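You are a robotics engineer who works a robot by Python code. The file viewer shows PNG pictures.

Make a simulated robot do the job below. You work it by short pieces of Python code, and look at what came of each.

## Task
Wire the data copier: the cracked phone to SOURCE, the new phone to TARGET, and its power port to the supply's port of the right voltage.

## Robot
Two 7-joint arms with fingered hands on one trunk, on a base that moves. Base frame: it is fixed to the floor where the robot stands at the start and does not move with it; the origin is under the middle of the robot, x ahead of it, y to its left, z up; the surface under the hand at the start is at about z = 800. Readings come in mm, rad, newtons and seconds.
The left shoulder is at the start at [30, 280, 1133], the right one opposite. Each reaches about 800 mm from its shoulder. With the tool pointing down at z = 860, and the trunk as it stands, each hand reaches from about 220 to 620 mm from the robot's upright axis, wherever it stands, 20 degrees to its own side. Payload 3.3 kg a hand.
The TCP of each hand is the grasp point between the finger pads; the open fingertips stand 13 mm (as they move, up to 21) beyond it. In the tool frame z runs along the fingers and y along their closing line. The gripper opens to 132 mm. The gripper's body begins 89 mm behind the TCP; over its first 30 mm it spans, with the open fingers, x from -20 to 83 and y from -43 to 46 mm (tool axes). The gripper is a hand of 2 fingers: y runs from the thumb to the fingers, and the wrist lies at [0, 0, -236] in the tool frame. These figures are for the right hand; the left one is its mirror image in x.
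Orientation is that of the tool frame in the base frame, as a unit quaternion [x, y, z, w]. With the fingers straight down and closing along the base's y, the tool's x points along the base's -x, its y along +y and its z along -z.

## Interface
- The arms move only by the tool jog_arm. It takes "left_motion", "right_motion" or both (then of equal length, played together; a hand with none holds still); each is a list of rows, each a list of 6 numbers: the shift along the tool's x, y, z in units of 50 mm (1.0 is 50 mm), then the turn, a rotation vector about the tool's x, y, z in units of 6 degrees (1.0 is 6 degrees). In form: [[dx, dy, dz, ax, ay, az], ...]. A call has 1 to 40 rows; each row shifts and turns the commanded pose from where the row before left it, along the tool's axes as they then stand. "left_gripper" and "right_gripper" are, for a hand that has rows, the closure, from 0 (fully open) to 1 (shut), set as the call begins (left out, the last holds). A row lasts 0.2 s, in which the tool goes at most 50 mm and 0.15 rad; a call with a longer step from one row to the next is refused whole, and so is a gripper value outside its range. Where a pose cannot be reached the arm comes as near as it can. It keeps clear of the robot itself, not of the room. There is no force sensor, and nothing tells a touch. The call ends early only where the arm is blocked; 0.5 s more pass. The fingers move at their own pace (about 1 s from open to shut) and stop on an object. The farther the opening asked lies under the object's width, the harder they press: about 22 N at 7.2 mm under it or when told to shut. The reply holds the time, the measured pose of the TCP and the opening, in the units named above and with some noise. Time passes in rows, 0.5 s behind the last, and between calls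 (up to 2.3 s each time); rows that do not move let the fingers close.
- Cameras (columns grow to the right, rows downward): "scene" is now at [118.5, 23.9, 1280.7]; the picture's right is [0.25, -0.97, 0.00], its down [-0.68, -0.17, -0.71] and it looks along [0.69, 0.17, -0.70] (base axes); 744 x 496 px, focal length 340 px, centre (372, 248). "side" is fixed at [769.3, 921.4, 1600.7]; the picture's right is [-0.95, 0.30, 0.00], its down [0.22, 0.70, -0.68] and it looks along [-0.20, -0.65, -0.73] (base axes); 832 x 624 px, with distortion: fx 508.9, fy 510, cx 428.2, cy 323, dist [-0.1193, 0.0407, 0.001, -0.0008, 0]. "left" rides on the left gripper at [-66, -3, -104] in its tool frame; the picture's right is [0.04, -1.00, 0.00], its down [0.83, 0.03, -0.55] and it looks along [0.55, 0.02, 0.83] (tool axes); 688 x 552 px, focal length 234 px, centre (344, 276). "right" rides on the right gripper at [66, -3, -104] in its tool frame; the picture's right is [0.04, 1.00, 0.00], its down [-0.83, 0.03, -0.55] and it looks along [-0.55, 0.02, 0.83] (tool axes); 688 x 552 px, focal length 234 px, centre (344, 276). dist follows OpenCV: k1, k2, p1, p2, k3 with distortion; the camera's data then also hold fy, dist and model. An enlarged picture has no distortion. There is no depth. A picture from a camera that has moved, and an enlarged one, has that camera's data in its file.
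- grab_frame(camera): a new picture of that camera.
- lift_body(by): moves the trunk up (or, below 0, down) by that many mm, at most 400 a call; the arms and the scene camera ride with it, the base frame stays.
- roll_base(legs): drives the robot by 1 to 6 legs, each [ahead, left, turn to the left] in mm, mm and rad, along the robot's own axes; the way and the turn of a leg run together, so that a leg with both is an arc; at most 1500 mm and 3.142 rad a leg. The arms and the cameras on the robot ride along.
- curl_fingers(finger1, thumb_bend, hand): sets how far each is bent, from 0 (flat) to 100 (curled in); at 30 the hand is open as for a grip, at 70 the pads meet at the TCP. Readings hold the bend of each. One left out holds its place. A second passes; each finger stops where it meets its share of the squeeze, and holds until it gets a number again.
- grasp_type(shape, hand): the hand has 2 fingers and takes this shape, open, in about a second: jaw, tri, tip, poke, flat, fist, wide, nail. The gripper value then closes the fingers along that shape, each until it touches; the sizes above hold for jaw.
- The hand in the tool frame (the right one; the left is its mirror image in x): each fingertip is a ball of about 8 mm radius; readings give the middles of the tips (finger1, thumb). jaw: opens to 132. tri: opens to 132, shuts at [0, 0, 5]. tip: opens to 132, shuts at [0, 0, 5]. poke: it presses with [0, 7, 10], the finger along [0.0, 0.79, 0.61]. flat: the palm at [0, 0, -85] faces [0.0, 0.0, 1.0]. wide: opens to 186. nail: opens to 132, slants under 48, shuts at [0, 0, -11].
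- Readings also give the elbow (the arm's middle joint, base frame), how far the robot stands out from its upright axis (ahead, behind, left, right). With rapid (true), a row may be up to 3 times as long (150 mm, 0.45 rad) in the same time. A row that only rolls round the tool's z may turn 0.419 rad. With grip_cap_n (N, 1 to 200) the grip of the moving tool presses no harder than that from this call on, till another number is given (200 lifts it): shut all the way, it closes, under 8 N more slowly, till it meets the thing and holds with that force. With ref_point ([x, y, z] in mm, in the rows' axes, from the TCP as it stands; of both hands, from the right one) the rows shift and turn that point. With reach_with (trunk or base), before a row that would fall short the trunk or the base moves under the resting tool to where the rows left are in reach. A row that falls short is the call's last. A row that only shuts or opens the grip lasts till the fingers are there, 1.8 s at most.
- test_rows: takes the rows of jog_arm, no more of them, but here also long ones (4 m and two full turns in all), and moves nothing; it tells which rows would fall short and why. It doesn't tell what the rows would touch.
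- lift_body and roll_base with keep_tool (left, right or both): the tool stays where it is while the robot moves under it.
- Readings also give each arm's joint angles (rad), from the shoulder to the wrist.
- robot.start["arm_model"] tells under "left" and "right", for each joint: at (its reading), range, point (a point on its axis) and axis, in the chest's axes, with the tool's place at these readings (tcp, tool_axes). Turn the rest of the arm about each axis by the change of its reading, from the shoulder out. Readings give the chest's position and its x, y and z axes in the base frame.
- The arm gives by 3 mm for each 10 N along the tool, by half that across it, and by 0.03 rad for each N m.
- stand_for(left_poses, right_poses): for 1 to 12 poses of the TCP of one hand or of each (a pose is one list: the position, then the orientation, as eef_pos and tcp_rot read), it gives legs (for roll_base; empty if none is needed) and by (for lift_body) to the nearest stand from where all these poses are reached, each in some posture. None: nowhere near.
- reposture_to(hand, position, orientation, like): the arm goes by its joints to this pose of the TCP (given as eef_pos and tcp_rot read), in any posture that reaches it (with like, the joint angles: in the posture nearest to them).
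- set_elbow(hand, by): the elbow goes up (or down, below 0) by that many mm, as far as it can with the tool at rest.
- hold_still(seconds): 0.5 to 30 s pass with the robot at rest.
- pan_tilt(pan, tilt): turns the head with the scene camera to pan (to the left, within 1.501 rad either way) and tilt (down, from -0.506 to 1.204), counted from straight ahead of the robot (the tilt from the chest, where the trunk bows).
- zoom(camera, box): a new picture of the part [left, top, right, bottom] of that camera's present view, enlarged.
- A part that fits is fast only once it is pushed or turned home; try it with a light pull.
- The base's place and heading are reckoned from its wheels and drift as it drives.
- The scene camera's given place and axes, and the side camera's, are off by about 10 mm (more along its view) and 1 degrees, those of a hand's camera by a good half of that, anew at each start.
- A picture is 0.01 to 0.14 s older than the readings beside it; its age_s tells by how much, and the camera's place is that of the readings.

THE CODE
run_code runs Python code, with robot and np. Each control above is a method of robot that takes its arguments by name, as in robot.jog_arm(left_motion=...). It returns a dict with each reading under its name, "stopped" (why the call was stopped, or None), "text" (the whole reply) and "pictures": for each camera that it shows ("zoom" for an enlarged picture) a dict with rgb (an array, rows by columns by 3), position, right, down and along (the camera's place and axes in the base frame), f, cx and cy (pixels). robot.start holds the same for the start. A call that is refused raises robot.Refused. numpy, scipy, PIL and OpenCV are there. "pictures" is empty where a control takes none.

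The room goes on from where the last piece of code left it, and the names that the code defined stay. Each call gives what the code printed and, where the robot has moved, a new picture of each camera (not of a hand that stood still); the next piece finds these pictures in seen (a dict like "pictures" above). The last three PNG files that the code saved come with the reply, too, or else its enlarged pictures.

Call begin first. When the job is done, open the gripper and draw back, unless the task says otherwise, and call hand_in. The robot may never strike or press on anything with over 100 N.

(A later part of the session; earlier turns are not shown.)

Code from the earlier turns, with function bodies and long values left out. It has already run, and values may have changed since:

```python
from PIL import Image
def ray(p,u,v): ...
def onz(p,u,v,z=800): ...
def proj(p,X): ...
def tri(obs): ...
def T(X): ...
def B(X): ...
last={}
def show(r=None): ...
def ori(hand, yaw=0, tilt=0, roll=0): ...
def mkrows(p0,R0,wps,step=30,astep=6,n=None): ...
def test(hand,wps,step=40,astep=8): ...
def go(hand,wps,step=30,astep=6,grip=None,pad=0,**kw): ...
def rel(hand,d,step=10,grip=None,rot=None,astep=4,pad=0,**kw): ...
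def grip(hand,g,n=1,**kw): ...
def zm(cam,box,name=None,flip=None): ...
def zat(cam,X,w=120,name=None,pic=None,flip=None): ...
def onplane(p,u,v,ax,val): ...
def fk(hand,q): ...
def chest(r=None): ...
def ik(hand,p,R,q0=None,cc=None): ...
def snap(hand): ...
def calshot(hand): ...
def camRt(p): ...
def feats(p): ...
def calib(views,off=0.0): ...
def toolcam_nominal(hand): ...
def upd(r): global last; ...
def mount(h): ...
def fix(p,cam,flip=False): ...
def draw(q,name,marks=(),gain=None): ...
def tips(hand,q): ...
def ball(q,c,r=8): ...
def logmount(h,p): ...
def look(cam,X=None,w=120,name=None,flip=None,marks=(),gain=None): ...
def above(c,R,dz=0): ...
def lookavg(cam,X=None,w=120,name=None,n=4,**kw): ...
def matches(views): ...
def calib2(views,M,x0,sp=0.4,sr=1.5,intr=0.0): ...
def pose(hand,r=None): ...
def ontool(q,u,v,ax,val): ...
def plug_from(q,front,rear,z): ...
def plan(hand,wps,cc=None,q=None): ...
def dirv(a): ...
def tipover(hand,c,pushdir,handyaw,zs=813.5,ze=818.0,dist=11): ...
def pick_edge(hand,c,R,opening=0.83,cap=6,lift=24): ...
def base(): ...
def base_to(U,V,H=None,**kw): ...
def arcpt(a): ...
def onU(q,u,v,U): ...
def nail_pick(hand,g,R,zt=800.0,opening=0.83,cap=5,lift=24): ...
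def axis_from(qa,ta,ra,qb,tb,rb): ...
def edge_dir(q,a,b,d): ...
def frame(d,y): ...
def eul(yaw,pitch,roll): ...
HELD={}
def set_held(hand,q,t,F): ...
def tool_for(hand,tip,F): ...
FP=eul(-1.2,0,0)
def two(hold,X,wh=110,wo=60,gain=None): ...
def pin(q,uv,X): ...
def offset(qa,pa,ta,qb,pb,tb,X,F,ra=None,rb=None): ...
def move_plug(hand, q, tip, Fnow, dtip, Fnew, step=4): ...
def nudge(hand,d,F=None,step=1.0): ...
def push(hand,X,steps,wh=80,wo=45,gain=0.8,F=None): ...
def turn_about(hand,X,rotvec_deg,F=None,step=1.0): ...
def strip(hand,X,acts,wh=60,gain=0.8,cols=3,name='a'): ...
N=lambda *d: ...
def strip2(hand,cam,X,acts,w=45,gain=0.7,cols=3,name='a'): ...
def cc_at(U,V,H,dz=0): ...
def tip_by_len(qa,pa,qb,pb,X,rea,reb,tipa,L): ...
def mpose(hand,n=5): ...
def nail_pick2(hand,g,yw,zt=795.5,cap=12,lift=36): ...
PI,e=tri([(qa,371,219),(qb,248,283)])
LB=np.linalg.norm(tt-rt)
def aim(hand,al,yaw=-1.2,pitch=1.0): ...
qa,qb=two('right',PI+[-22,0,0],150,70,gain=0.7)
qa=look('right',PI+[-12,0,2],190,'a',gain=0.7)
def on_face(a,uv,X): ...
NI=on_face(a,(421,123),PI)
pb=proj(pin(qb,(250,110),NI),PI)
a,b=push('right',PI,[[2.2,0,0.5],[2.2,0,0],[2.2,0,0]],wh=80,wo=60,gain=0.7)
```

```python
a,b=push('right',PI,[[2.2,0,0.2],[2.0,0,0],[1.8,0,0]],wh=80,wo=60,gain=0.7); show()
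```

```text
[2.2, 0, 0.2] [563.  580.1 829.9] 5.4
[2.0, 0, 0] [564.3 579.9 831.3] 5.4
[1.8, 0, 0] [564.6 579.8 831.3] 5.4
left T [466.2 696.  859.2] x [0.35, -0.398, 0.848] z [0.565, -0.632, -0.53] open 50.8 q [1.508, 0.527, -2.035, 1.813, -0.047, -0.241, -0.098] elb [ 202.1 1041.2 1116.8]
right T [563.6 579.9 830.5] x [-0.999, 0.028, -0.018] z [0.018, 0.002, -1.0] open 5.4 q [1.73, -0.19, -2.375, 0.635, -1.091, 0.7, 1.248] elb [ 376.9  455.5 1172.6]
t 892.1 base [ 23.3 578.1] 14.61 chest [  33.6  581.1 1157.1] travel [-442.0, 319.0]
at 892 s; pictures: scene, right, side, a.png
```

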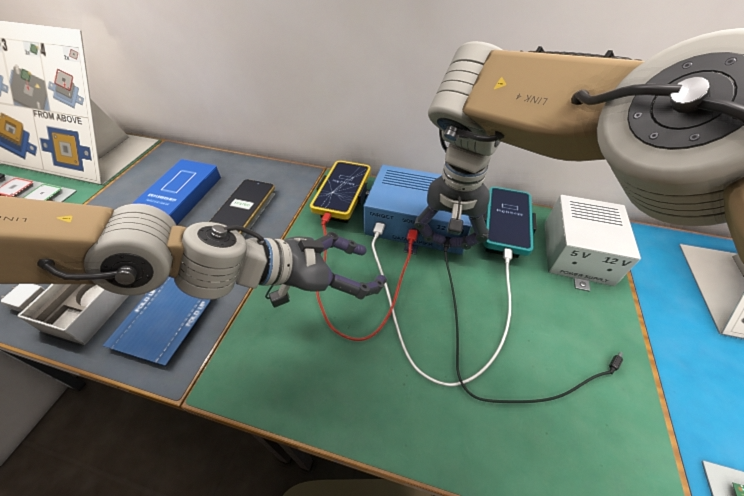

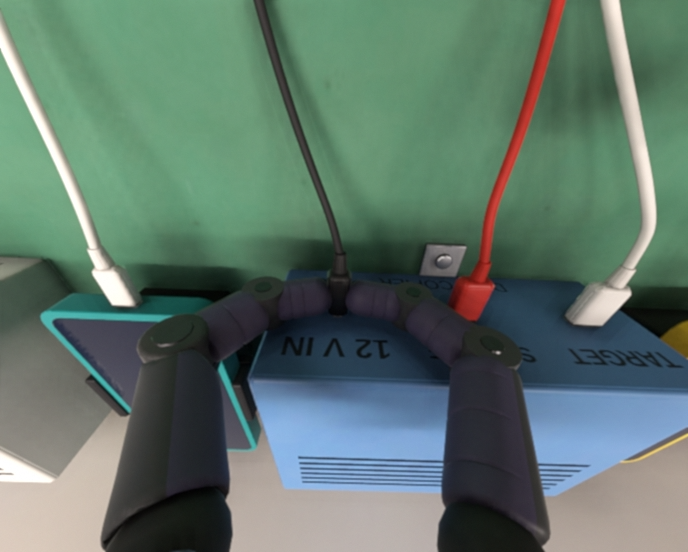

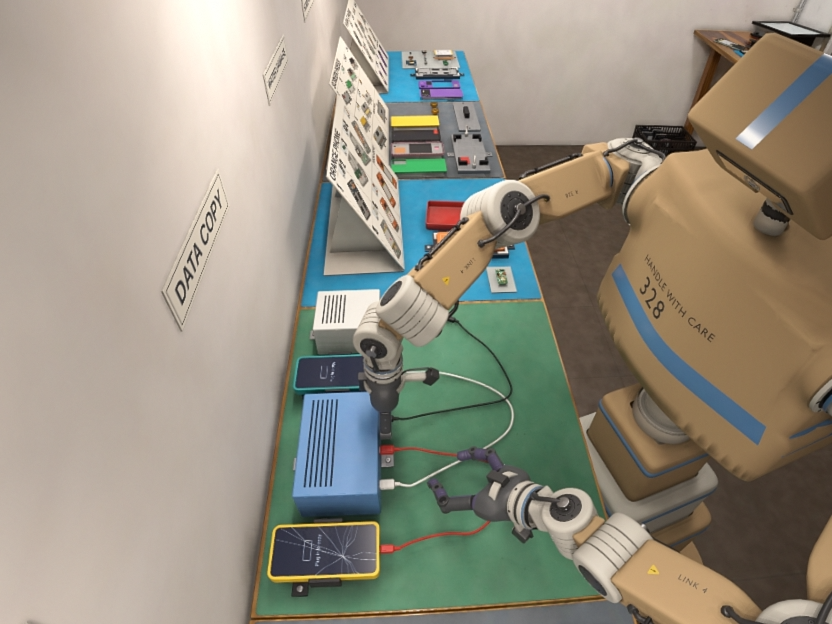

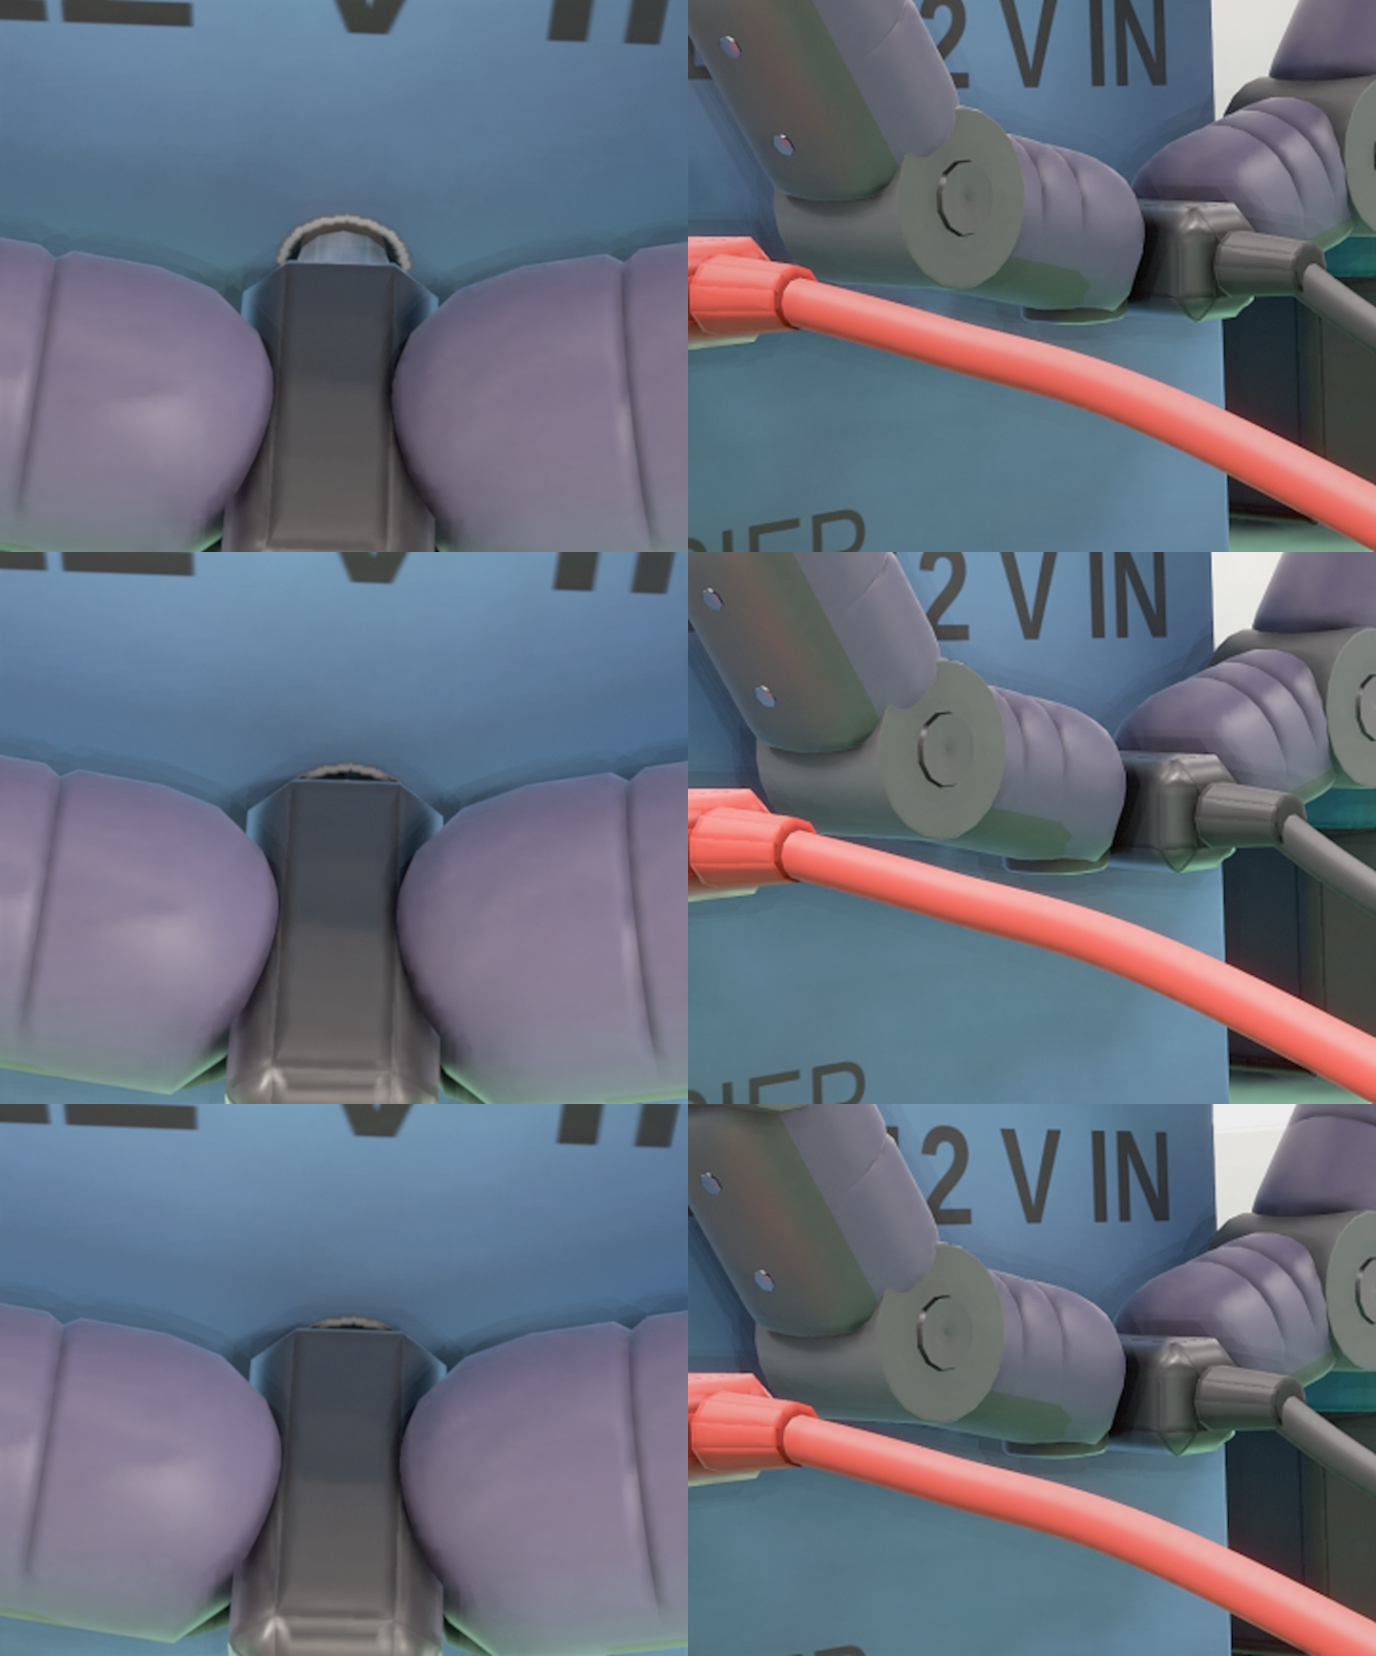

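```python
nudge('right',[1.2,0,0],step=0.8); a=look('right',PI,80); print(a['toolp'])
nudge('right',[-5.0,0,0],step=1); a2=look('right',PI,80); print(a2['toolp'])
grip('right',0.83,n=5); print(last['right_opening'])
nudge('right',[-6,0,0],step=3)
rel('right',[0,0,30],step=8)
b=look('left',PI+[-10,0,0],45,'b',gain=0.7)
a4=look('right',PI,80)
Image.fromarray((255*(np.hstack([a['rgb'],a4['rgb']])/255.)**0.7).astype(np.uint8)).save('a.png')
```

```text
[564.9 580.7 830.3]
[563.7 580.6 831.1]
21.6
at 899 s; pictures: scene, right, side, b.png, a.png
```

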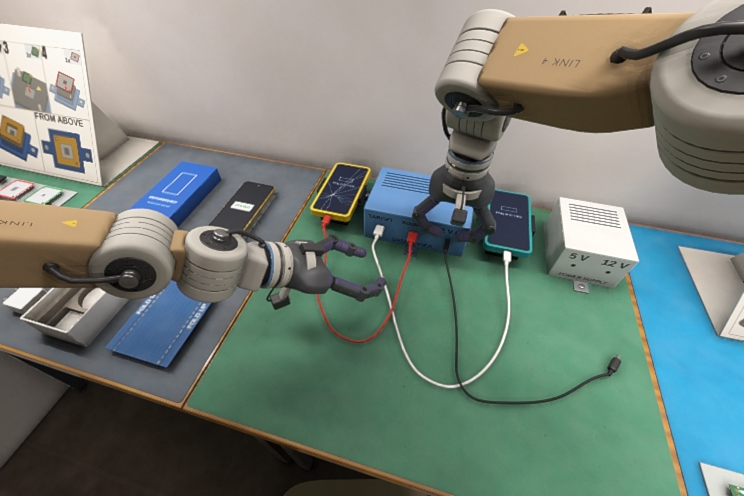

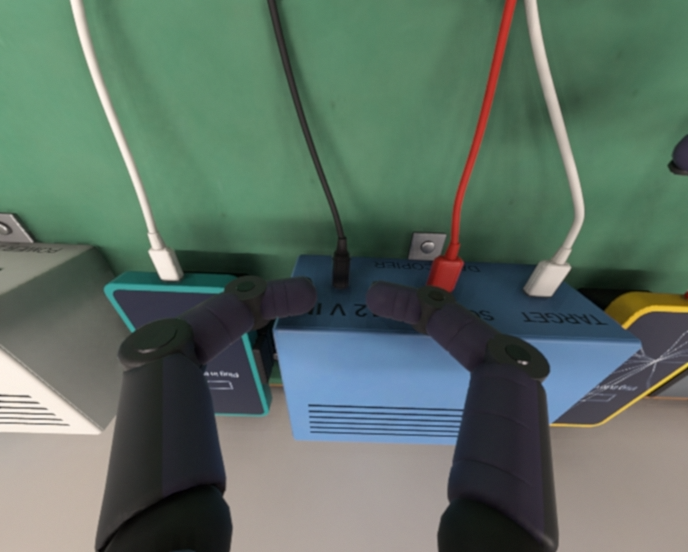

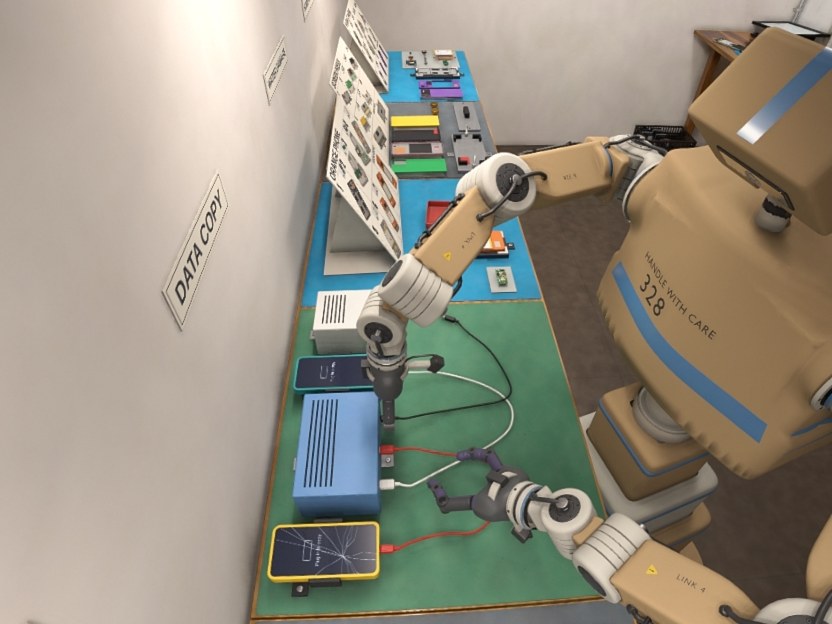

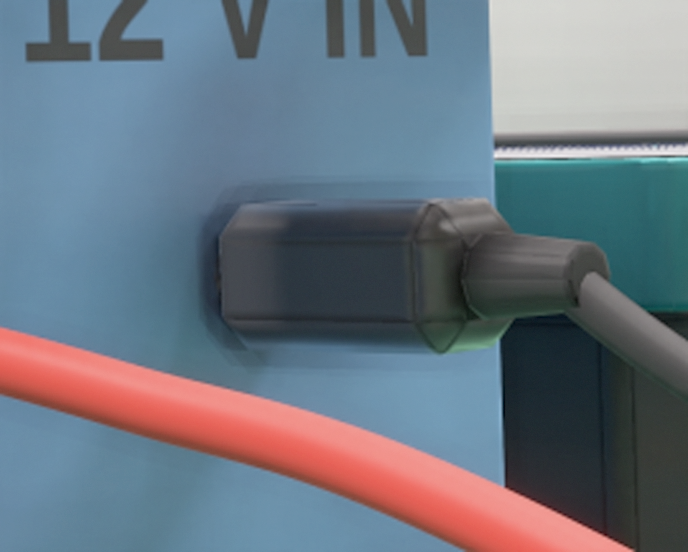

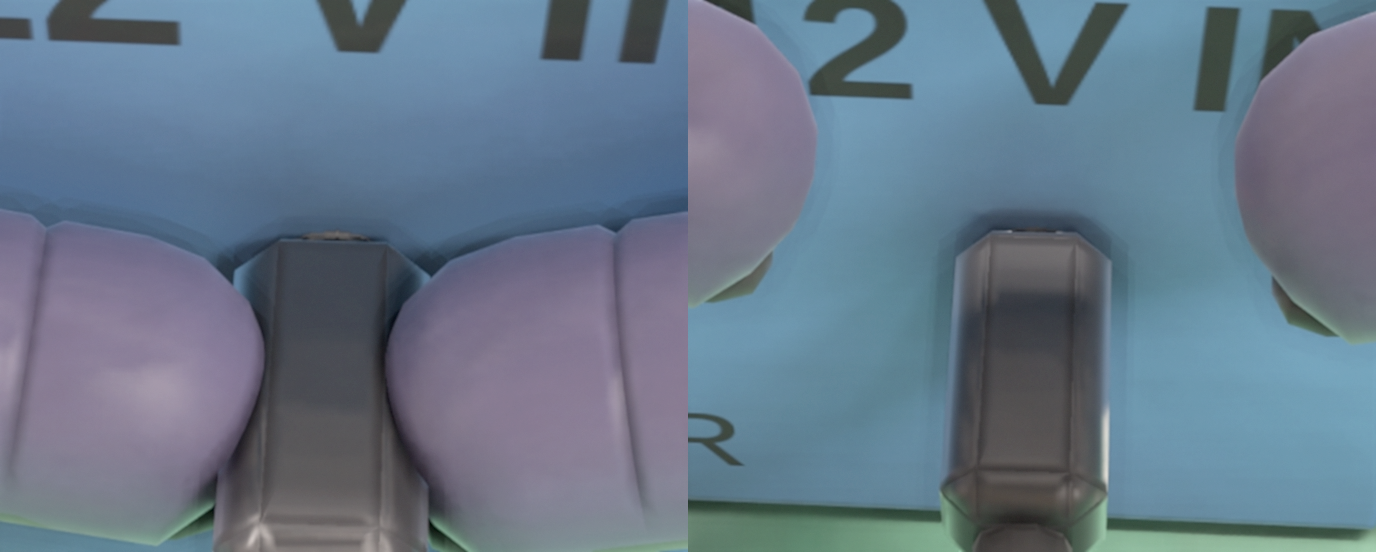

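```python
go('right',[([520,560,930],ori('right',0)),([420,420,950],ori('right',0))],step=35)
go('left',[([440,730,930],ori('left',-46,58)),([380,860,960],ori('left',-25,30))],step=35,astep=7)
base_to(28,475,None); print(last['stopped'])
base_to(28,475,3); print(last['stopped'])
wps=[([425,318,900],ori('right',-25)),([422,316,850],ori('right',-25))]
r=test('right',wps)
if 'every row' in r['text']:
    go('right',wps,step=25,grip=0.83,pad=1)
q=look('right',[422,316,805],150,'a',gain=0.7)
show()
```

```text
base [ 30.1 473.9  14.6]
None
base [ 28.6 475.2   2.9]
None
every row is in reach
right fingertips at the last pose, as now bent (base frame): [[499.0, 217.0, 860.0], [474.0, 187.0, 861.0]]
left T [431.7 679.8 959.6] x [0.696, -0.508, 0.507] z [0.41, -0.298, -0.862] open 50.8 q [2.182, 0.763, -2.039, 2.239, -0.89, -0.087, 0.775] elb [ 226.8  948.3 1277.2]
right T [422.9 316.3 850. ] x [-0.906, 0.423, 0.001] z [0.0, 0.004, -1.0] open 21.6 q [1.943, 0.319, -2.103, 1.805, -1.086, 0.211, 1.943] elb [ 345.8  142.2 1239.8]
t 909.3 base [ 28.6 475.2] 3.03 chest [  38.5  475.5 1160.6] travel [-442.0, 319.0]
at 909 s; pictures: scene, right, left, side, a.png
```

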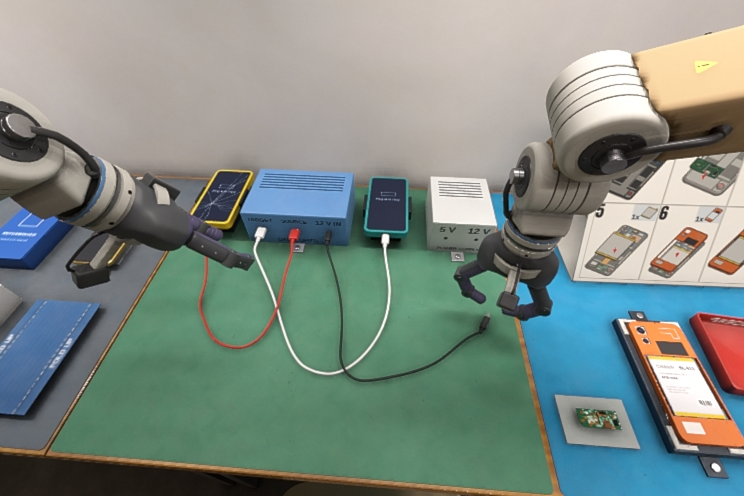

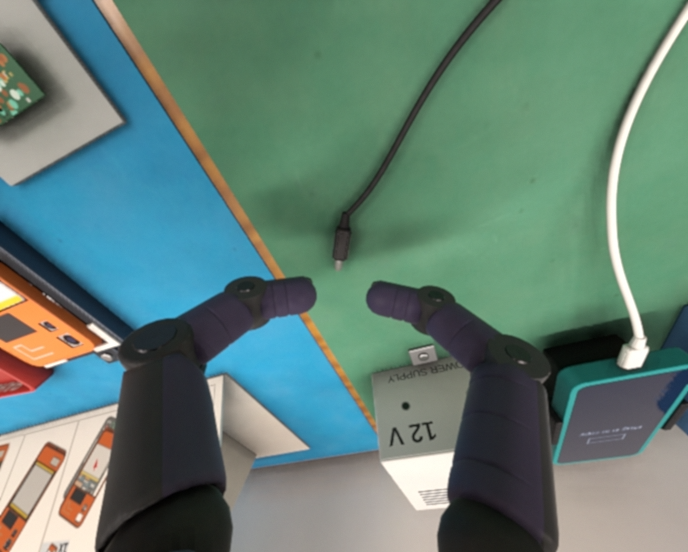

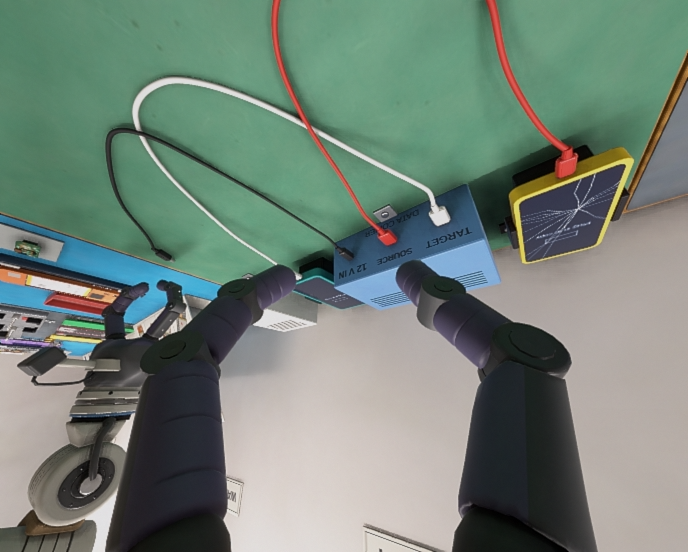

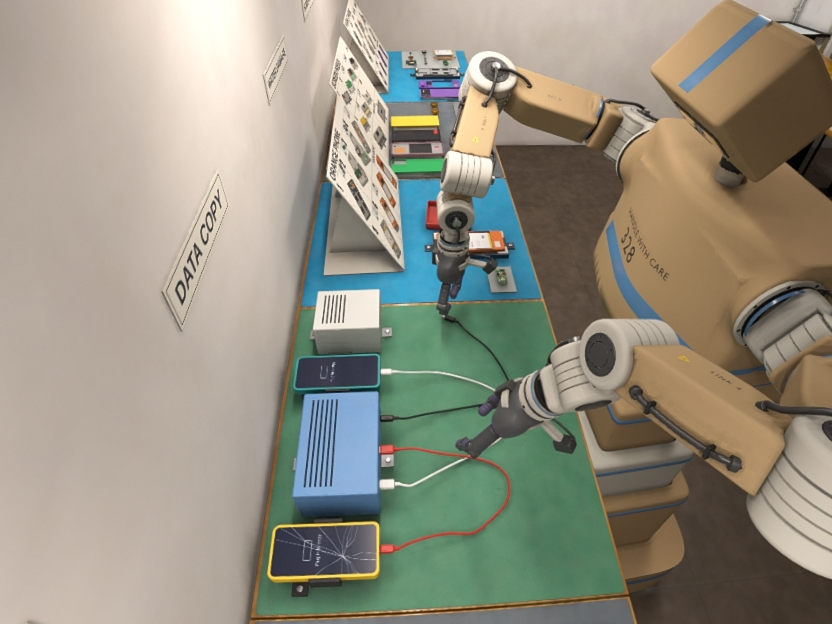

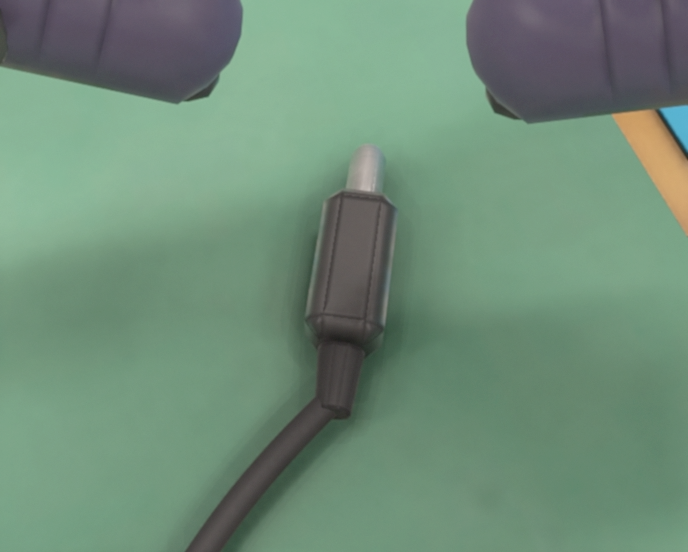

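```python
c,yw=plug_from(q,(361,199),(345,316),810.5)
fr=onz(q,362,192.5,z=809); g=c+dirv(yw)*((fr-c)@dirv(yw)-13.5); print(g,yw)
q=nail_pick2('right',g,yw,zt=796)
go('right',[([460,320,842],ori('right',0,1.5)),([490,320,845],ori('right',15,1.5))],step=10,astep=4)
RL=ori('left',-60,58)
wps=[([440,540,930],ori('left',-55,50)),([455,450,890],RL),([458,440,860],RL)]
r=test('left',wps)
if 'every row' in r['text']:
    go('left',wps,step=30)
X=pose('right')[0]+[0,0,9]
qa=look('right',X,150,'a',gain=0.7); qb=look('left',X,75,'b',gain=0.7)
```

```text
front [430.1 310.  810.5] rear [414.  319.2 810.5] len 18.6 yaw -29.7
[420.1 315.8 810.5] -29.706554395913802
[420.3 315.2 797.7] [[-0.1, 19.0, -11.3], [0.5, -19.7, -11.4]]
[420.1 315.1 797.2] 8.2 [[-0.1, 8.9, -12.4], [-0.1, -14.7, -12.3]]
[420.4 315.5 830.9] 6.0 [[-0.7, 9.1, -10.9], [0.2, -12.8, -12.1]]
every row is in reach
left fingertips at the last pose, as now bent (base frame): [[521.0, 301.0, 857.0], [585.0, 320.0, 857.0]]
at 921 s; pictures: scene, right, left, side, a.png, b.png
```

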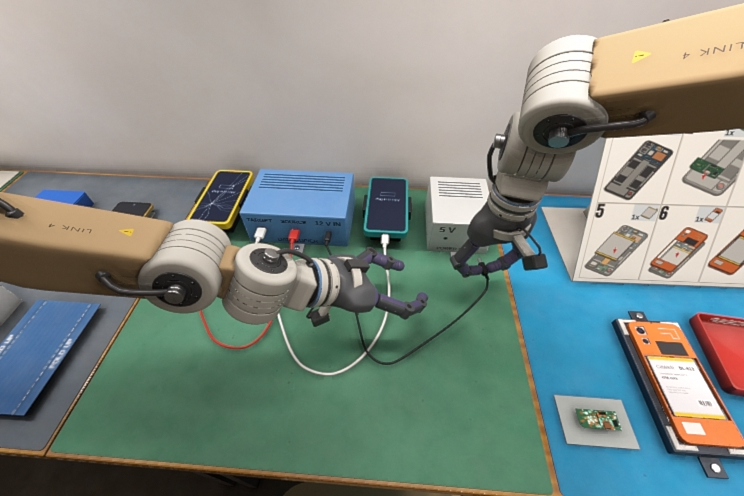

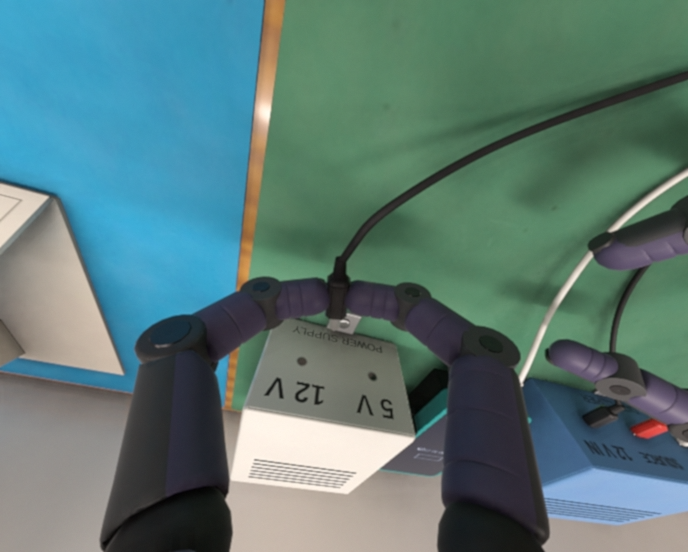

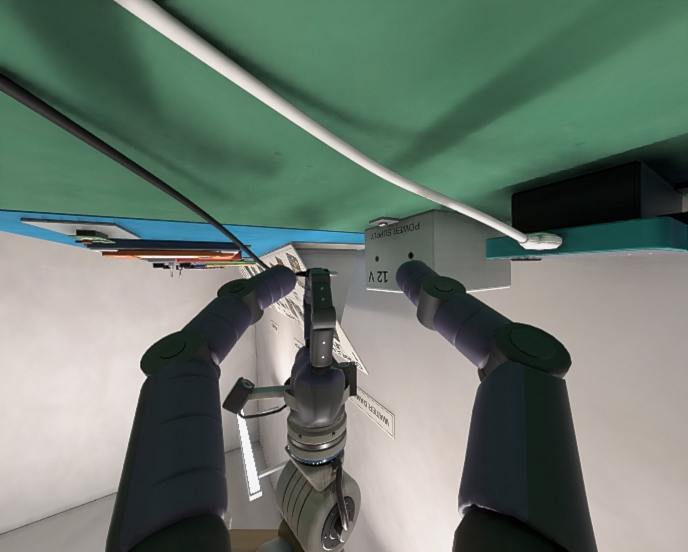

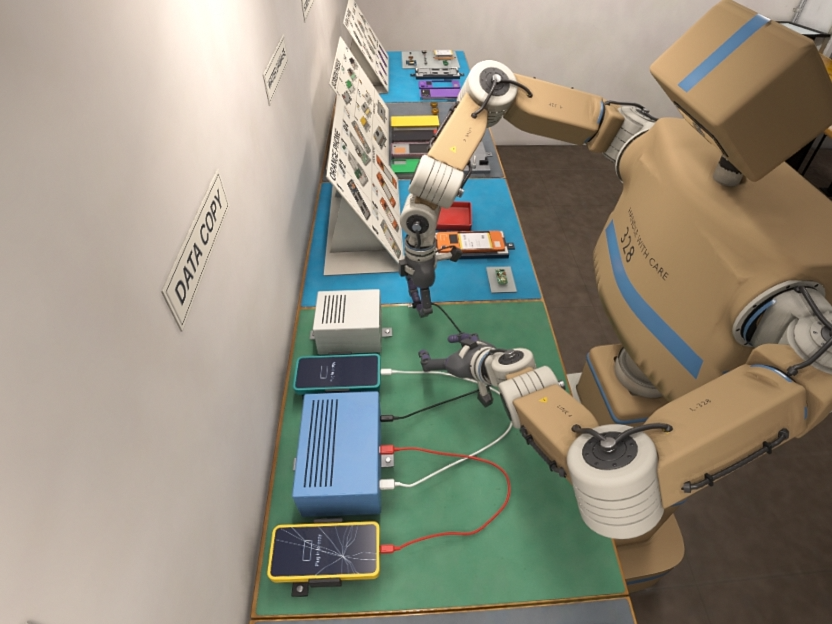

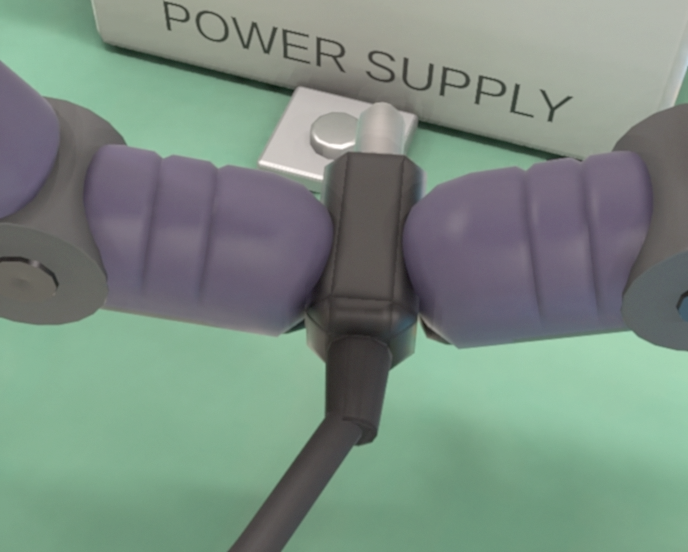

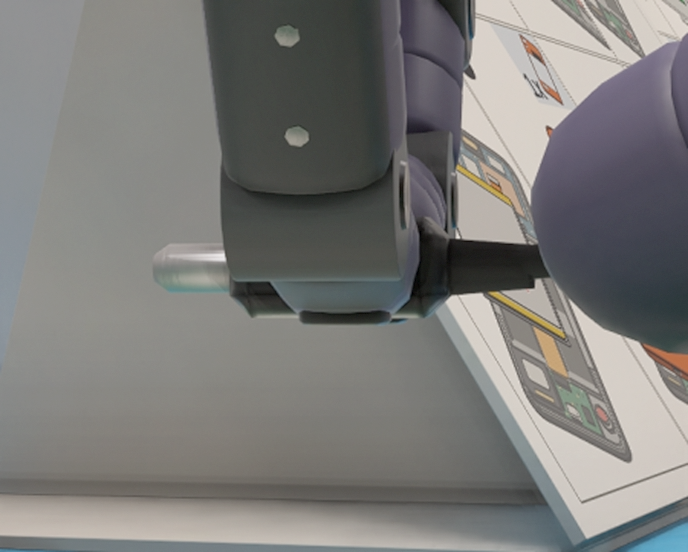

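```python
tt,e1=tri([(qa,382,102),(qb,153,255)]); rt,e2=tri([(qa,352,420),(qb,532,246)])
print(tt,rt,e1,e2)
o,d=ray(qb,153,267); tcen=o+d*((tt-o)@d); o,d=ray(qb,533,267); rcen=o+d*((rt-o)@d)
ax=tcen-rcen; print('len',np.linalg.norm(ax),'yaw',np.degrees(np.arctan2(ax[1],ax[0])),'pitch',np.degrees(np.arcsin(ax[2]/np.linalg.norm(ax))))
Rt=qa['toolR']; tl=Rt.T@(tcen-qa['toolp']); al=Rt.T@ax/np.linalg.norm(ax); print(tl,np.round(al,3).tolist())
HELD['right']=(tl,None)
RR=aim('right',al)
go('right',[([505,320,838],RR)],step=10,astep=4)
go('left',[([470,432,846],ori('left',-54,58))],step=10,astep=4)
P12=np.array([570,322,840.])
qa=look('right',P12+[0,12,5],170,'a',gain=0.9); qb=look('left',P12+[-5,0,5],90,'b',gain=0.8)
```

```text
[513.  321.  858.4] [471.6 311.9 858. ] [0.3 0.3] [0.7 0.7]
len 43.00135187637859 yaw 12.492967338582428 pitch 1.9690582837362018
[-22.6  -3.4 -10.2] [-0.999, -0.042, -0.01]
hand yaw,tilt [1.2 0.4]
at 923 s; pictures: scene, right, left, side, a.png, b.png
```

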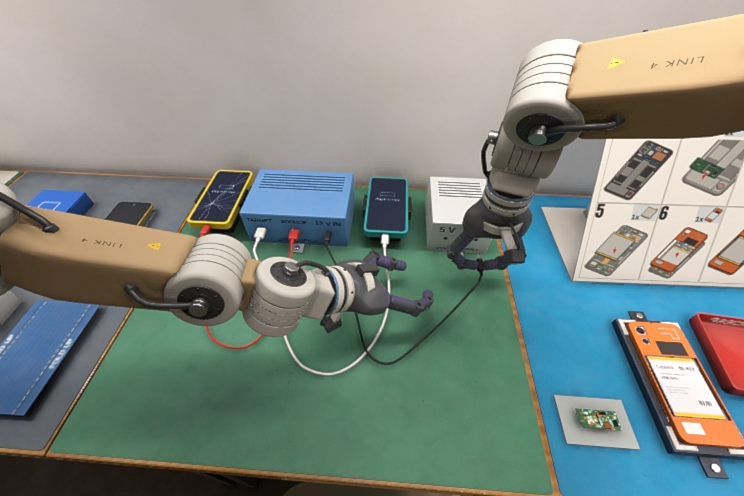

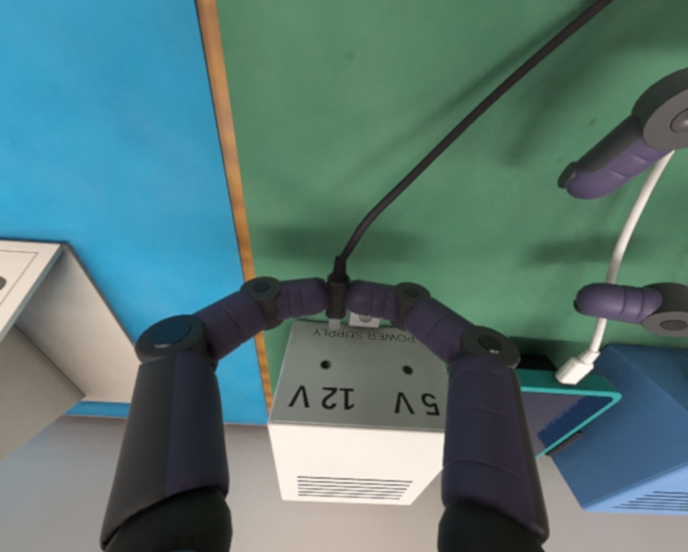

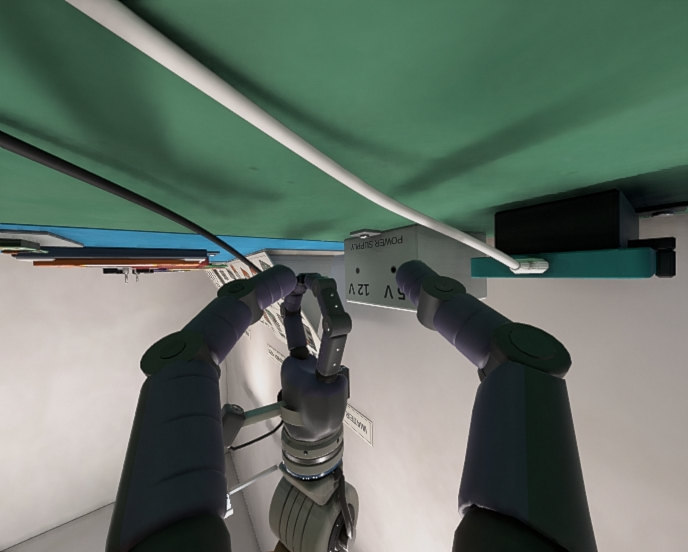

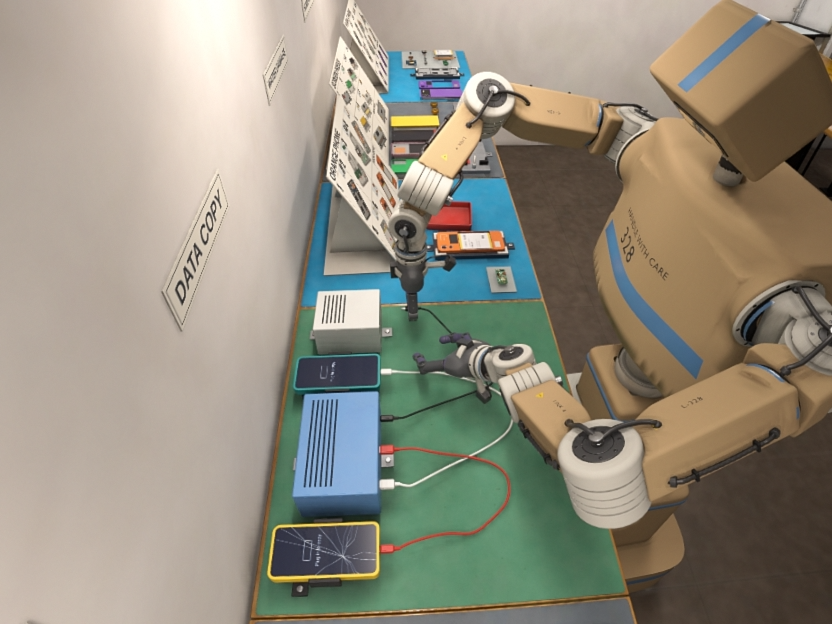

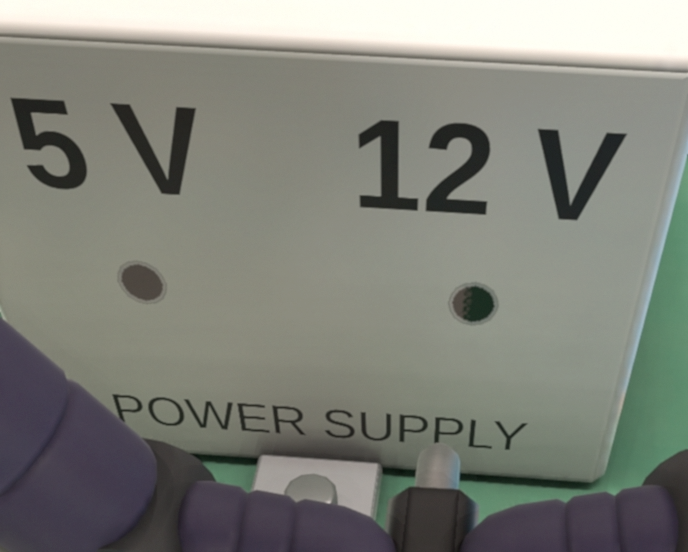

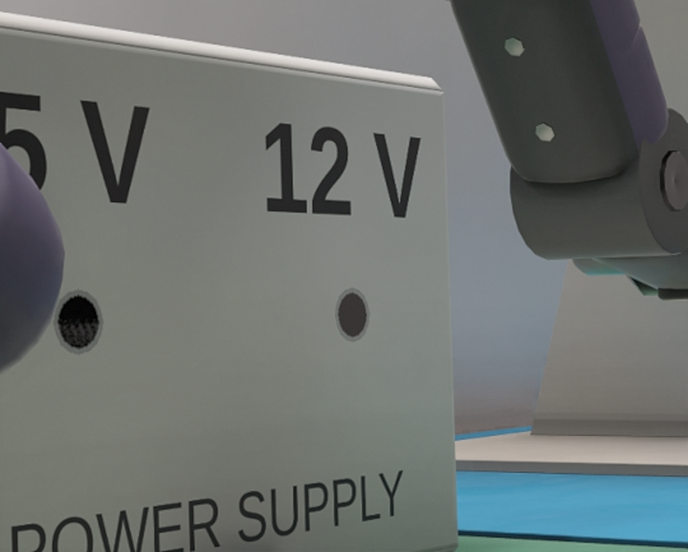

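```python
P12,e=tri([(qa,473,303),(qb,352.5,314)]); P5,e5=tri([(qa,142,283),(qb,79,322)]); VV,e3=tri([(qa,626,133),(qb,420,139)])
d=P5-P12; print(P12,P5,VV,e,e5,e3,'normal yaw',np.degrees(np.arctan2(d[1],d[0]))-90)
tgt=P12-FP@[6.5,0,0]-RR@tl; print(tgt)
go('right',[(tgt+[-20,0,2],RR),(tgt,RR)],step=8,astep=4)
go('left',[([475,430,834],ori('left',-56,58))],step=8,astep=4)
grip('right',1.0,n=3,grip_cap_n=19)
qa,qb=two('right',P12+[-20,0,0],150,75,gain=0.9); show()
```

```text
[571.  313.  839.9] [572.6 367.8 839.7] [570.7 294.1 867.8] [0.6 0.6] [0.4 0.4] [0.6 0.6] normal yaw -1.6405689872342322
[541.9 316.1 829.5]
tip by readings [564.4, 314.11, 838.81]
left T [474.4 427.9 834.9] x [0.3, -0.44, 0.846] z [0.479, -0.698, -0.533] open 50.8 q [1.393, 0.283, -2.014, 1.71, -0.021, -0.464, -0.044] elb [ 310.9  827.4 1090.8]
right T [540.5 316.7 828.5] x [-1.0, -0.021, -0.008] z [0.008, -0.003, -1.0] open 5.0 q [1.777, 0.063, -2.213, 0.977, -1.114, 0.473, 1.005] elb [ 358.8  217.  1197.8]
t 927.2 base [ 28.6 475.2] 3.03 chest [  38.4  473.6 1160.7] travel [-442.0, 319.0]
at 927 s; pictures: scene, right, left, side, a.png, b.png
```

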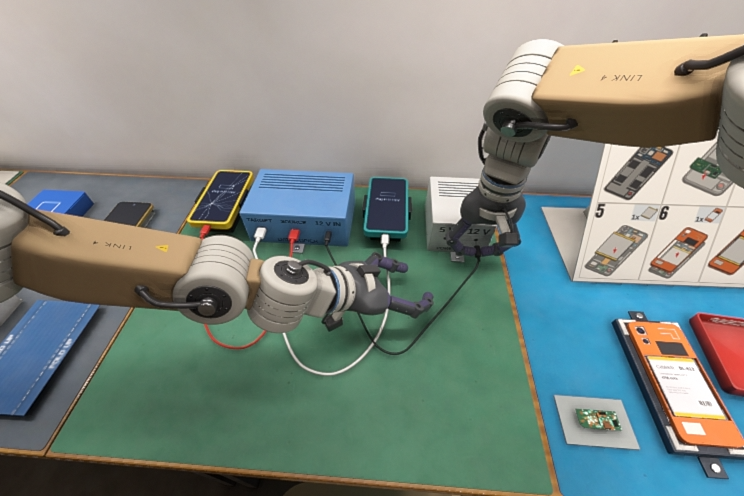

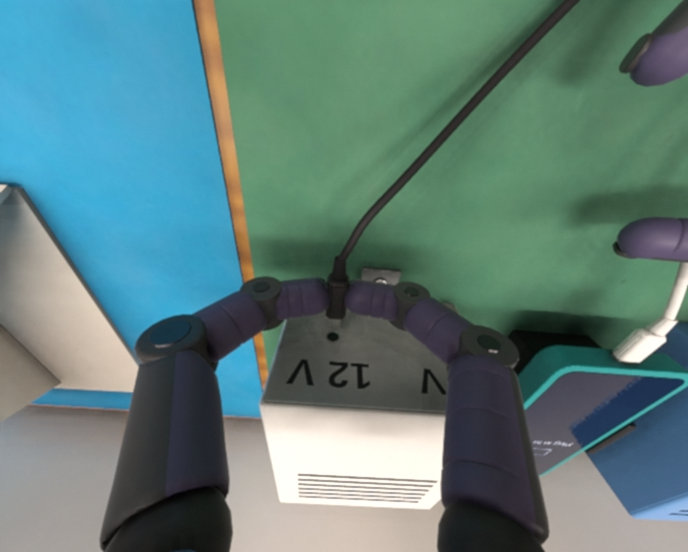

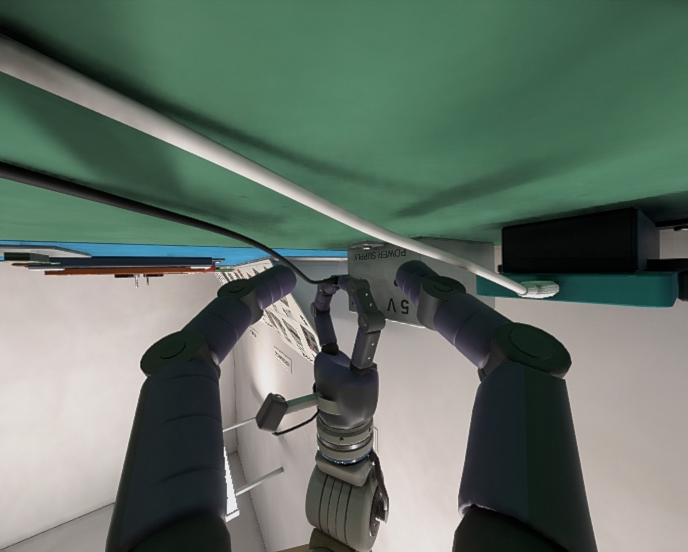

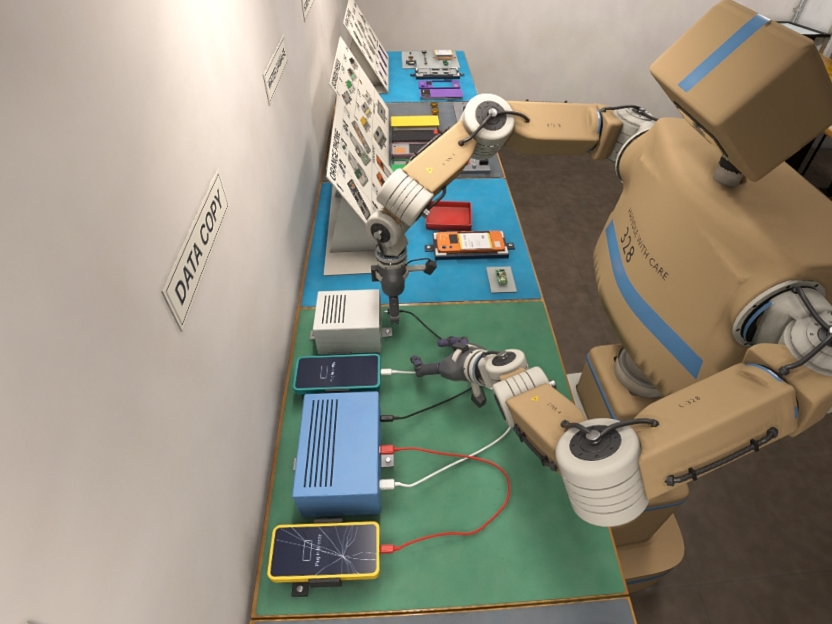

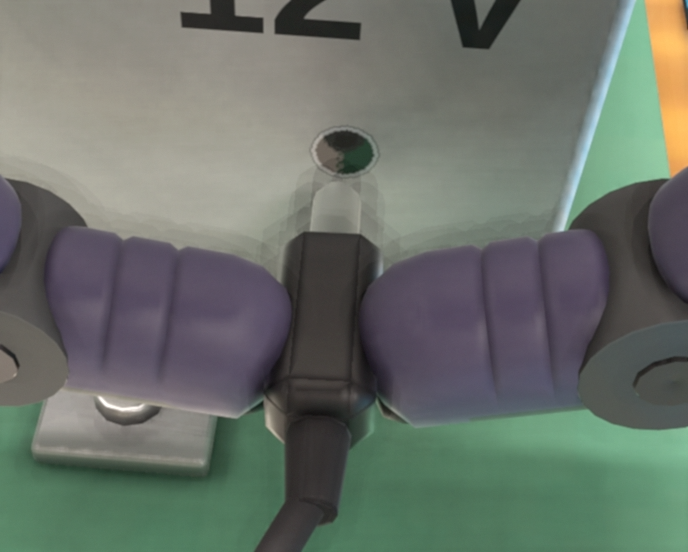

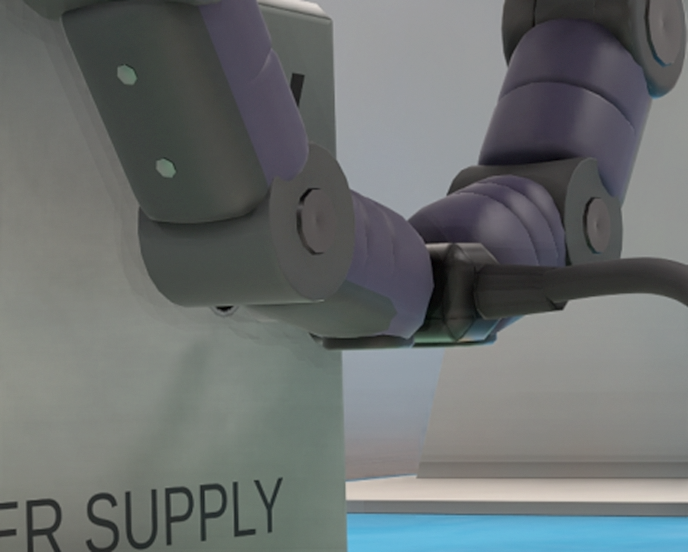

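```python
pb=proj(pin(qb,(304,74),VV),P12); print(pb)
tip,dd,a,b=tip_by_len(qa,(345,152),qb,pb,P12,(311,499),(558,267),(340,181),LB)
```

```text
[222.9 282.3]
rear [-47.02, 0.11, -0.64] res [0.2 0.2] tip [-4.51, 0.27, -0.36] yaw -1.0 pitch 0.4
at 927 s; pictures: none, as the robot has not moved
```

```python
a,b=push('right',P12,[[2.5,-0.3,2.1],[2.2,0,0],[2.0,0,0]],wh=80,wo=55,gain=0.9)
```

```text
[2.5, -0.3, 2.1] [544.3 315.7 831.7] 5.0
[2.2, 0, 0] [545.8 315.9 831.5] 5.0
[2.0, 0, 0] [548.2 316.1 830.9] 4.6
at 930 s; pictures: scene, right, side, a.png
```

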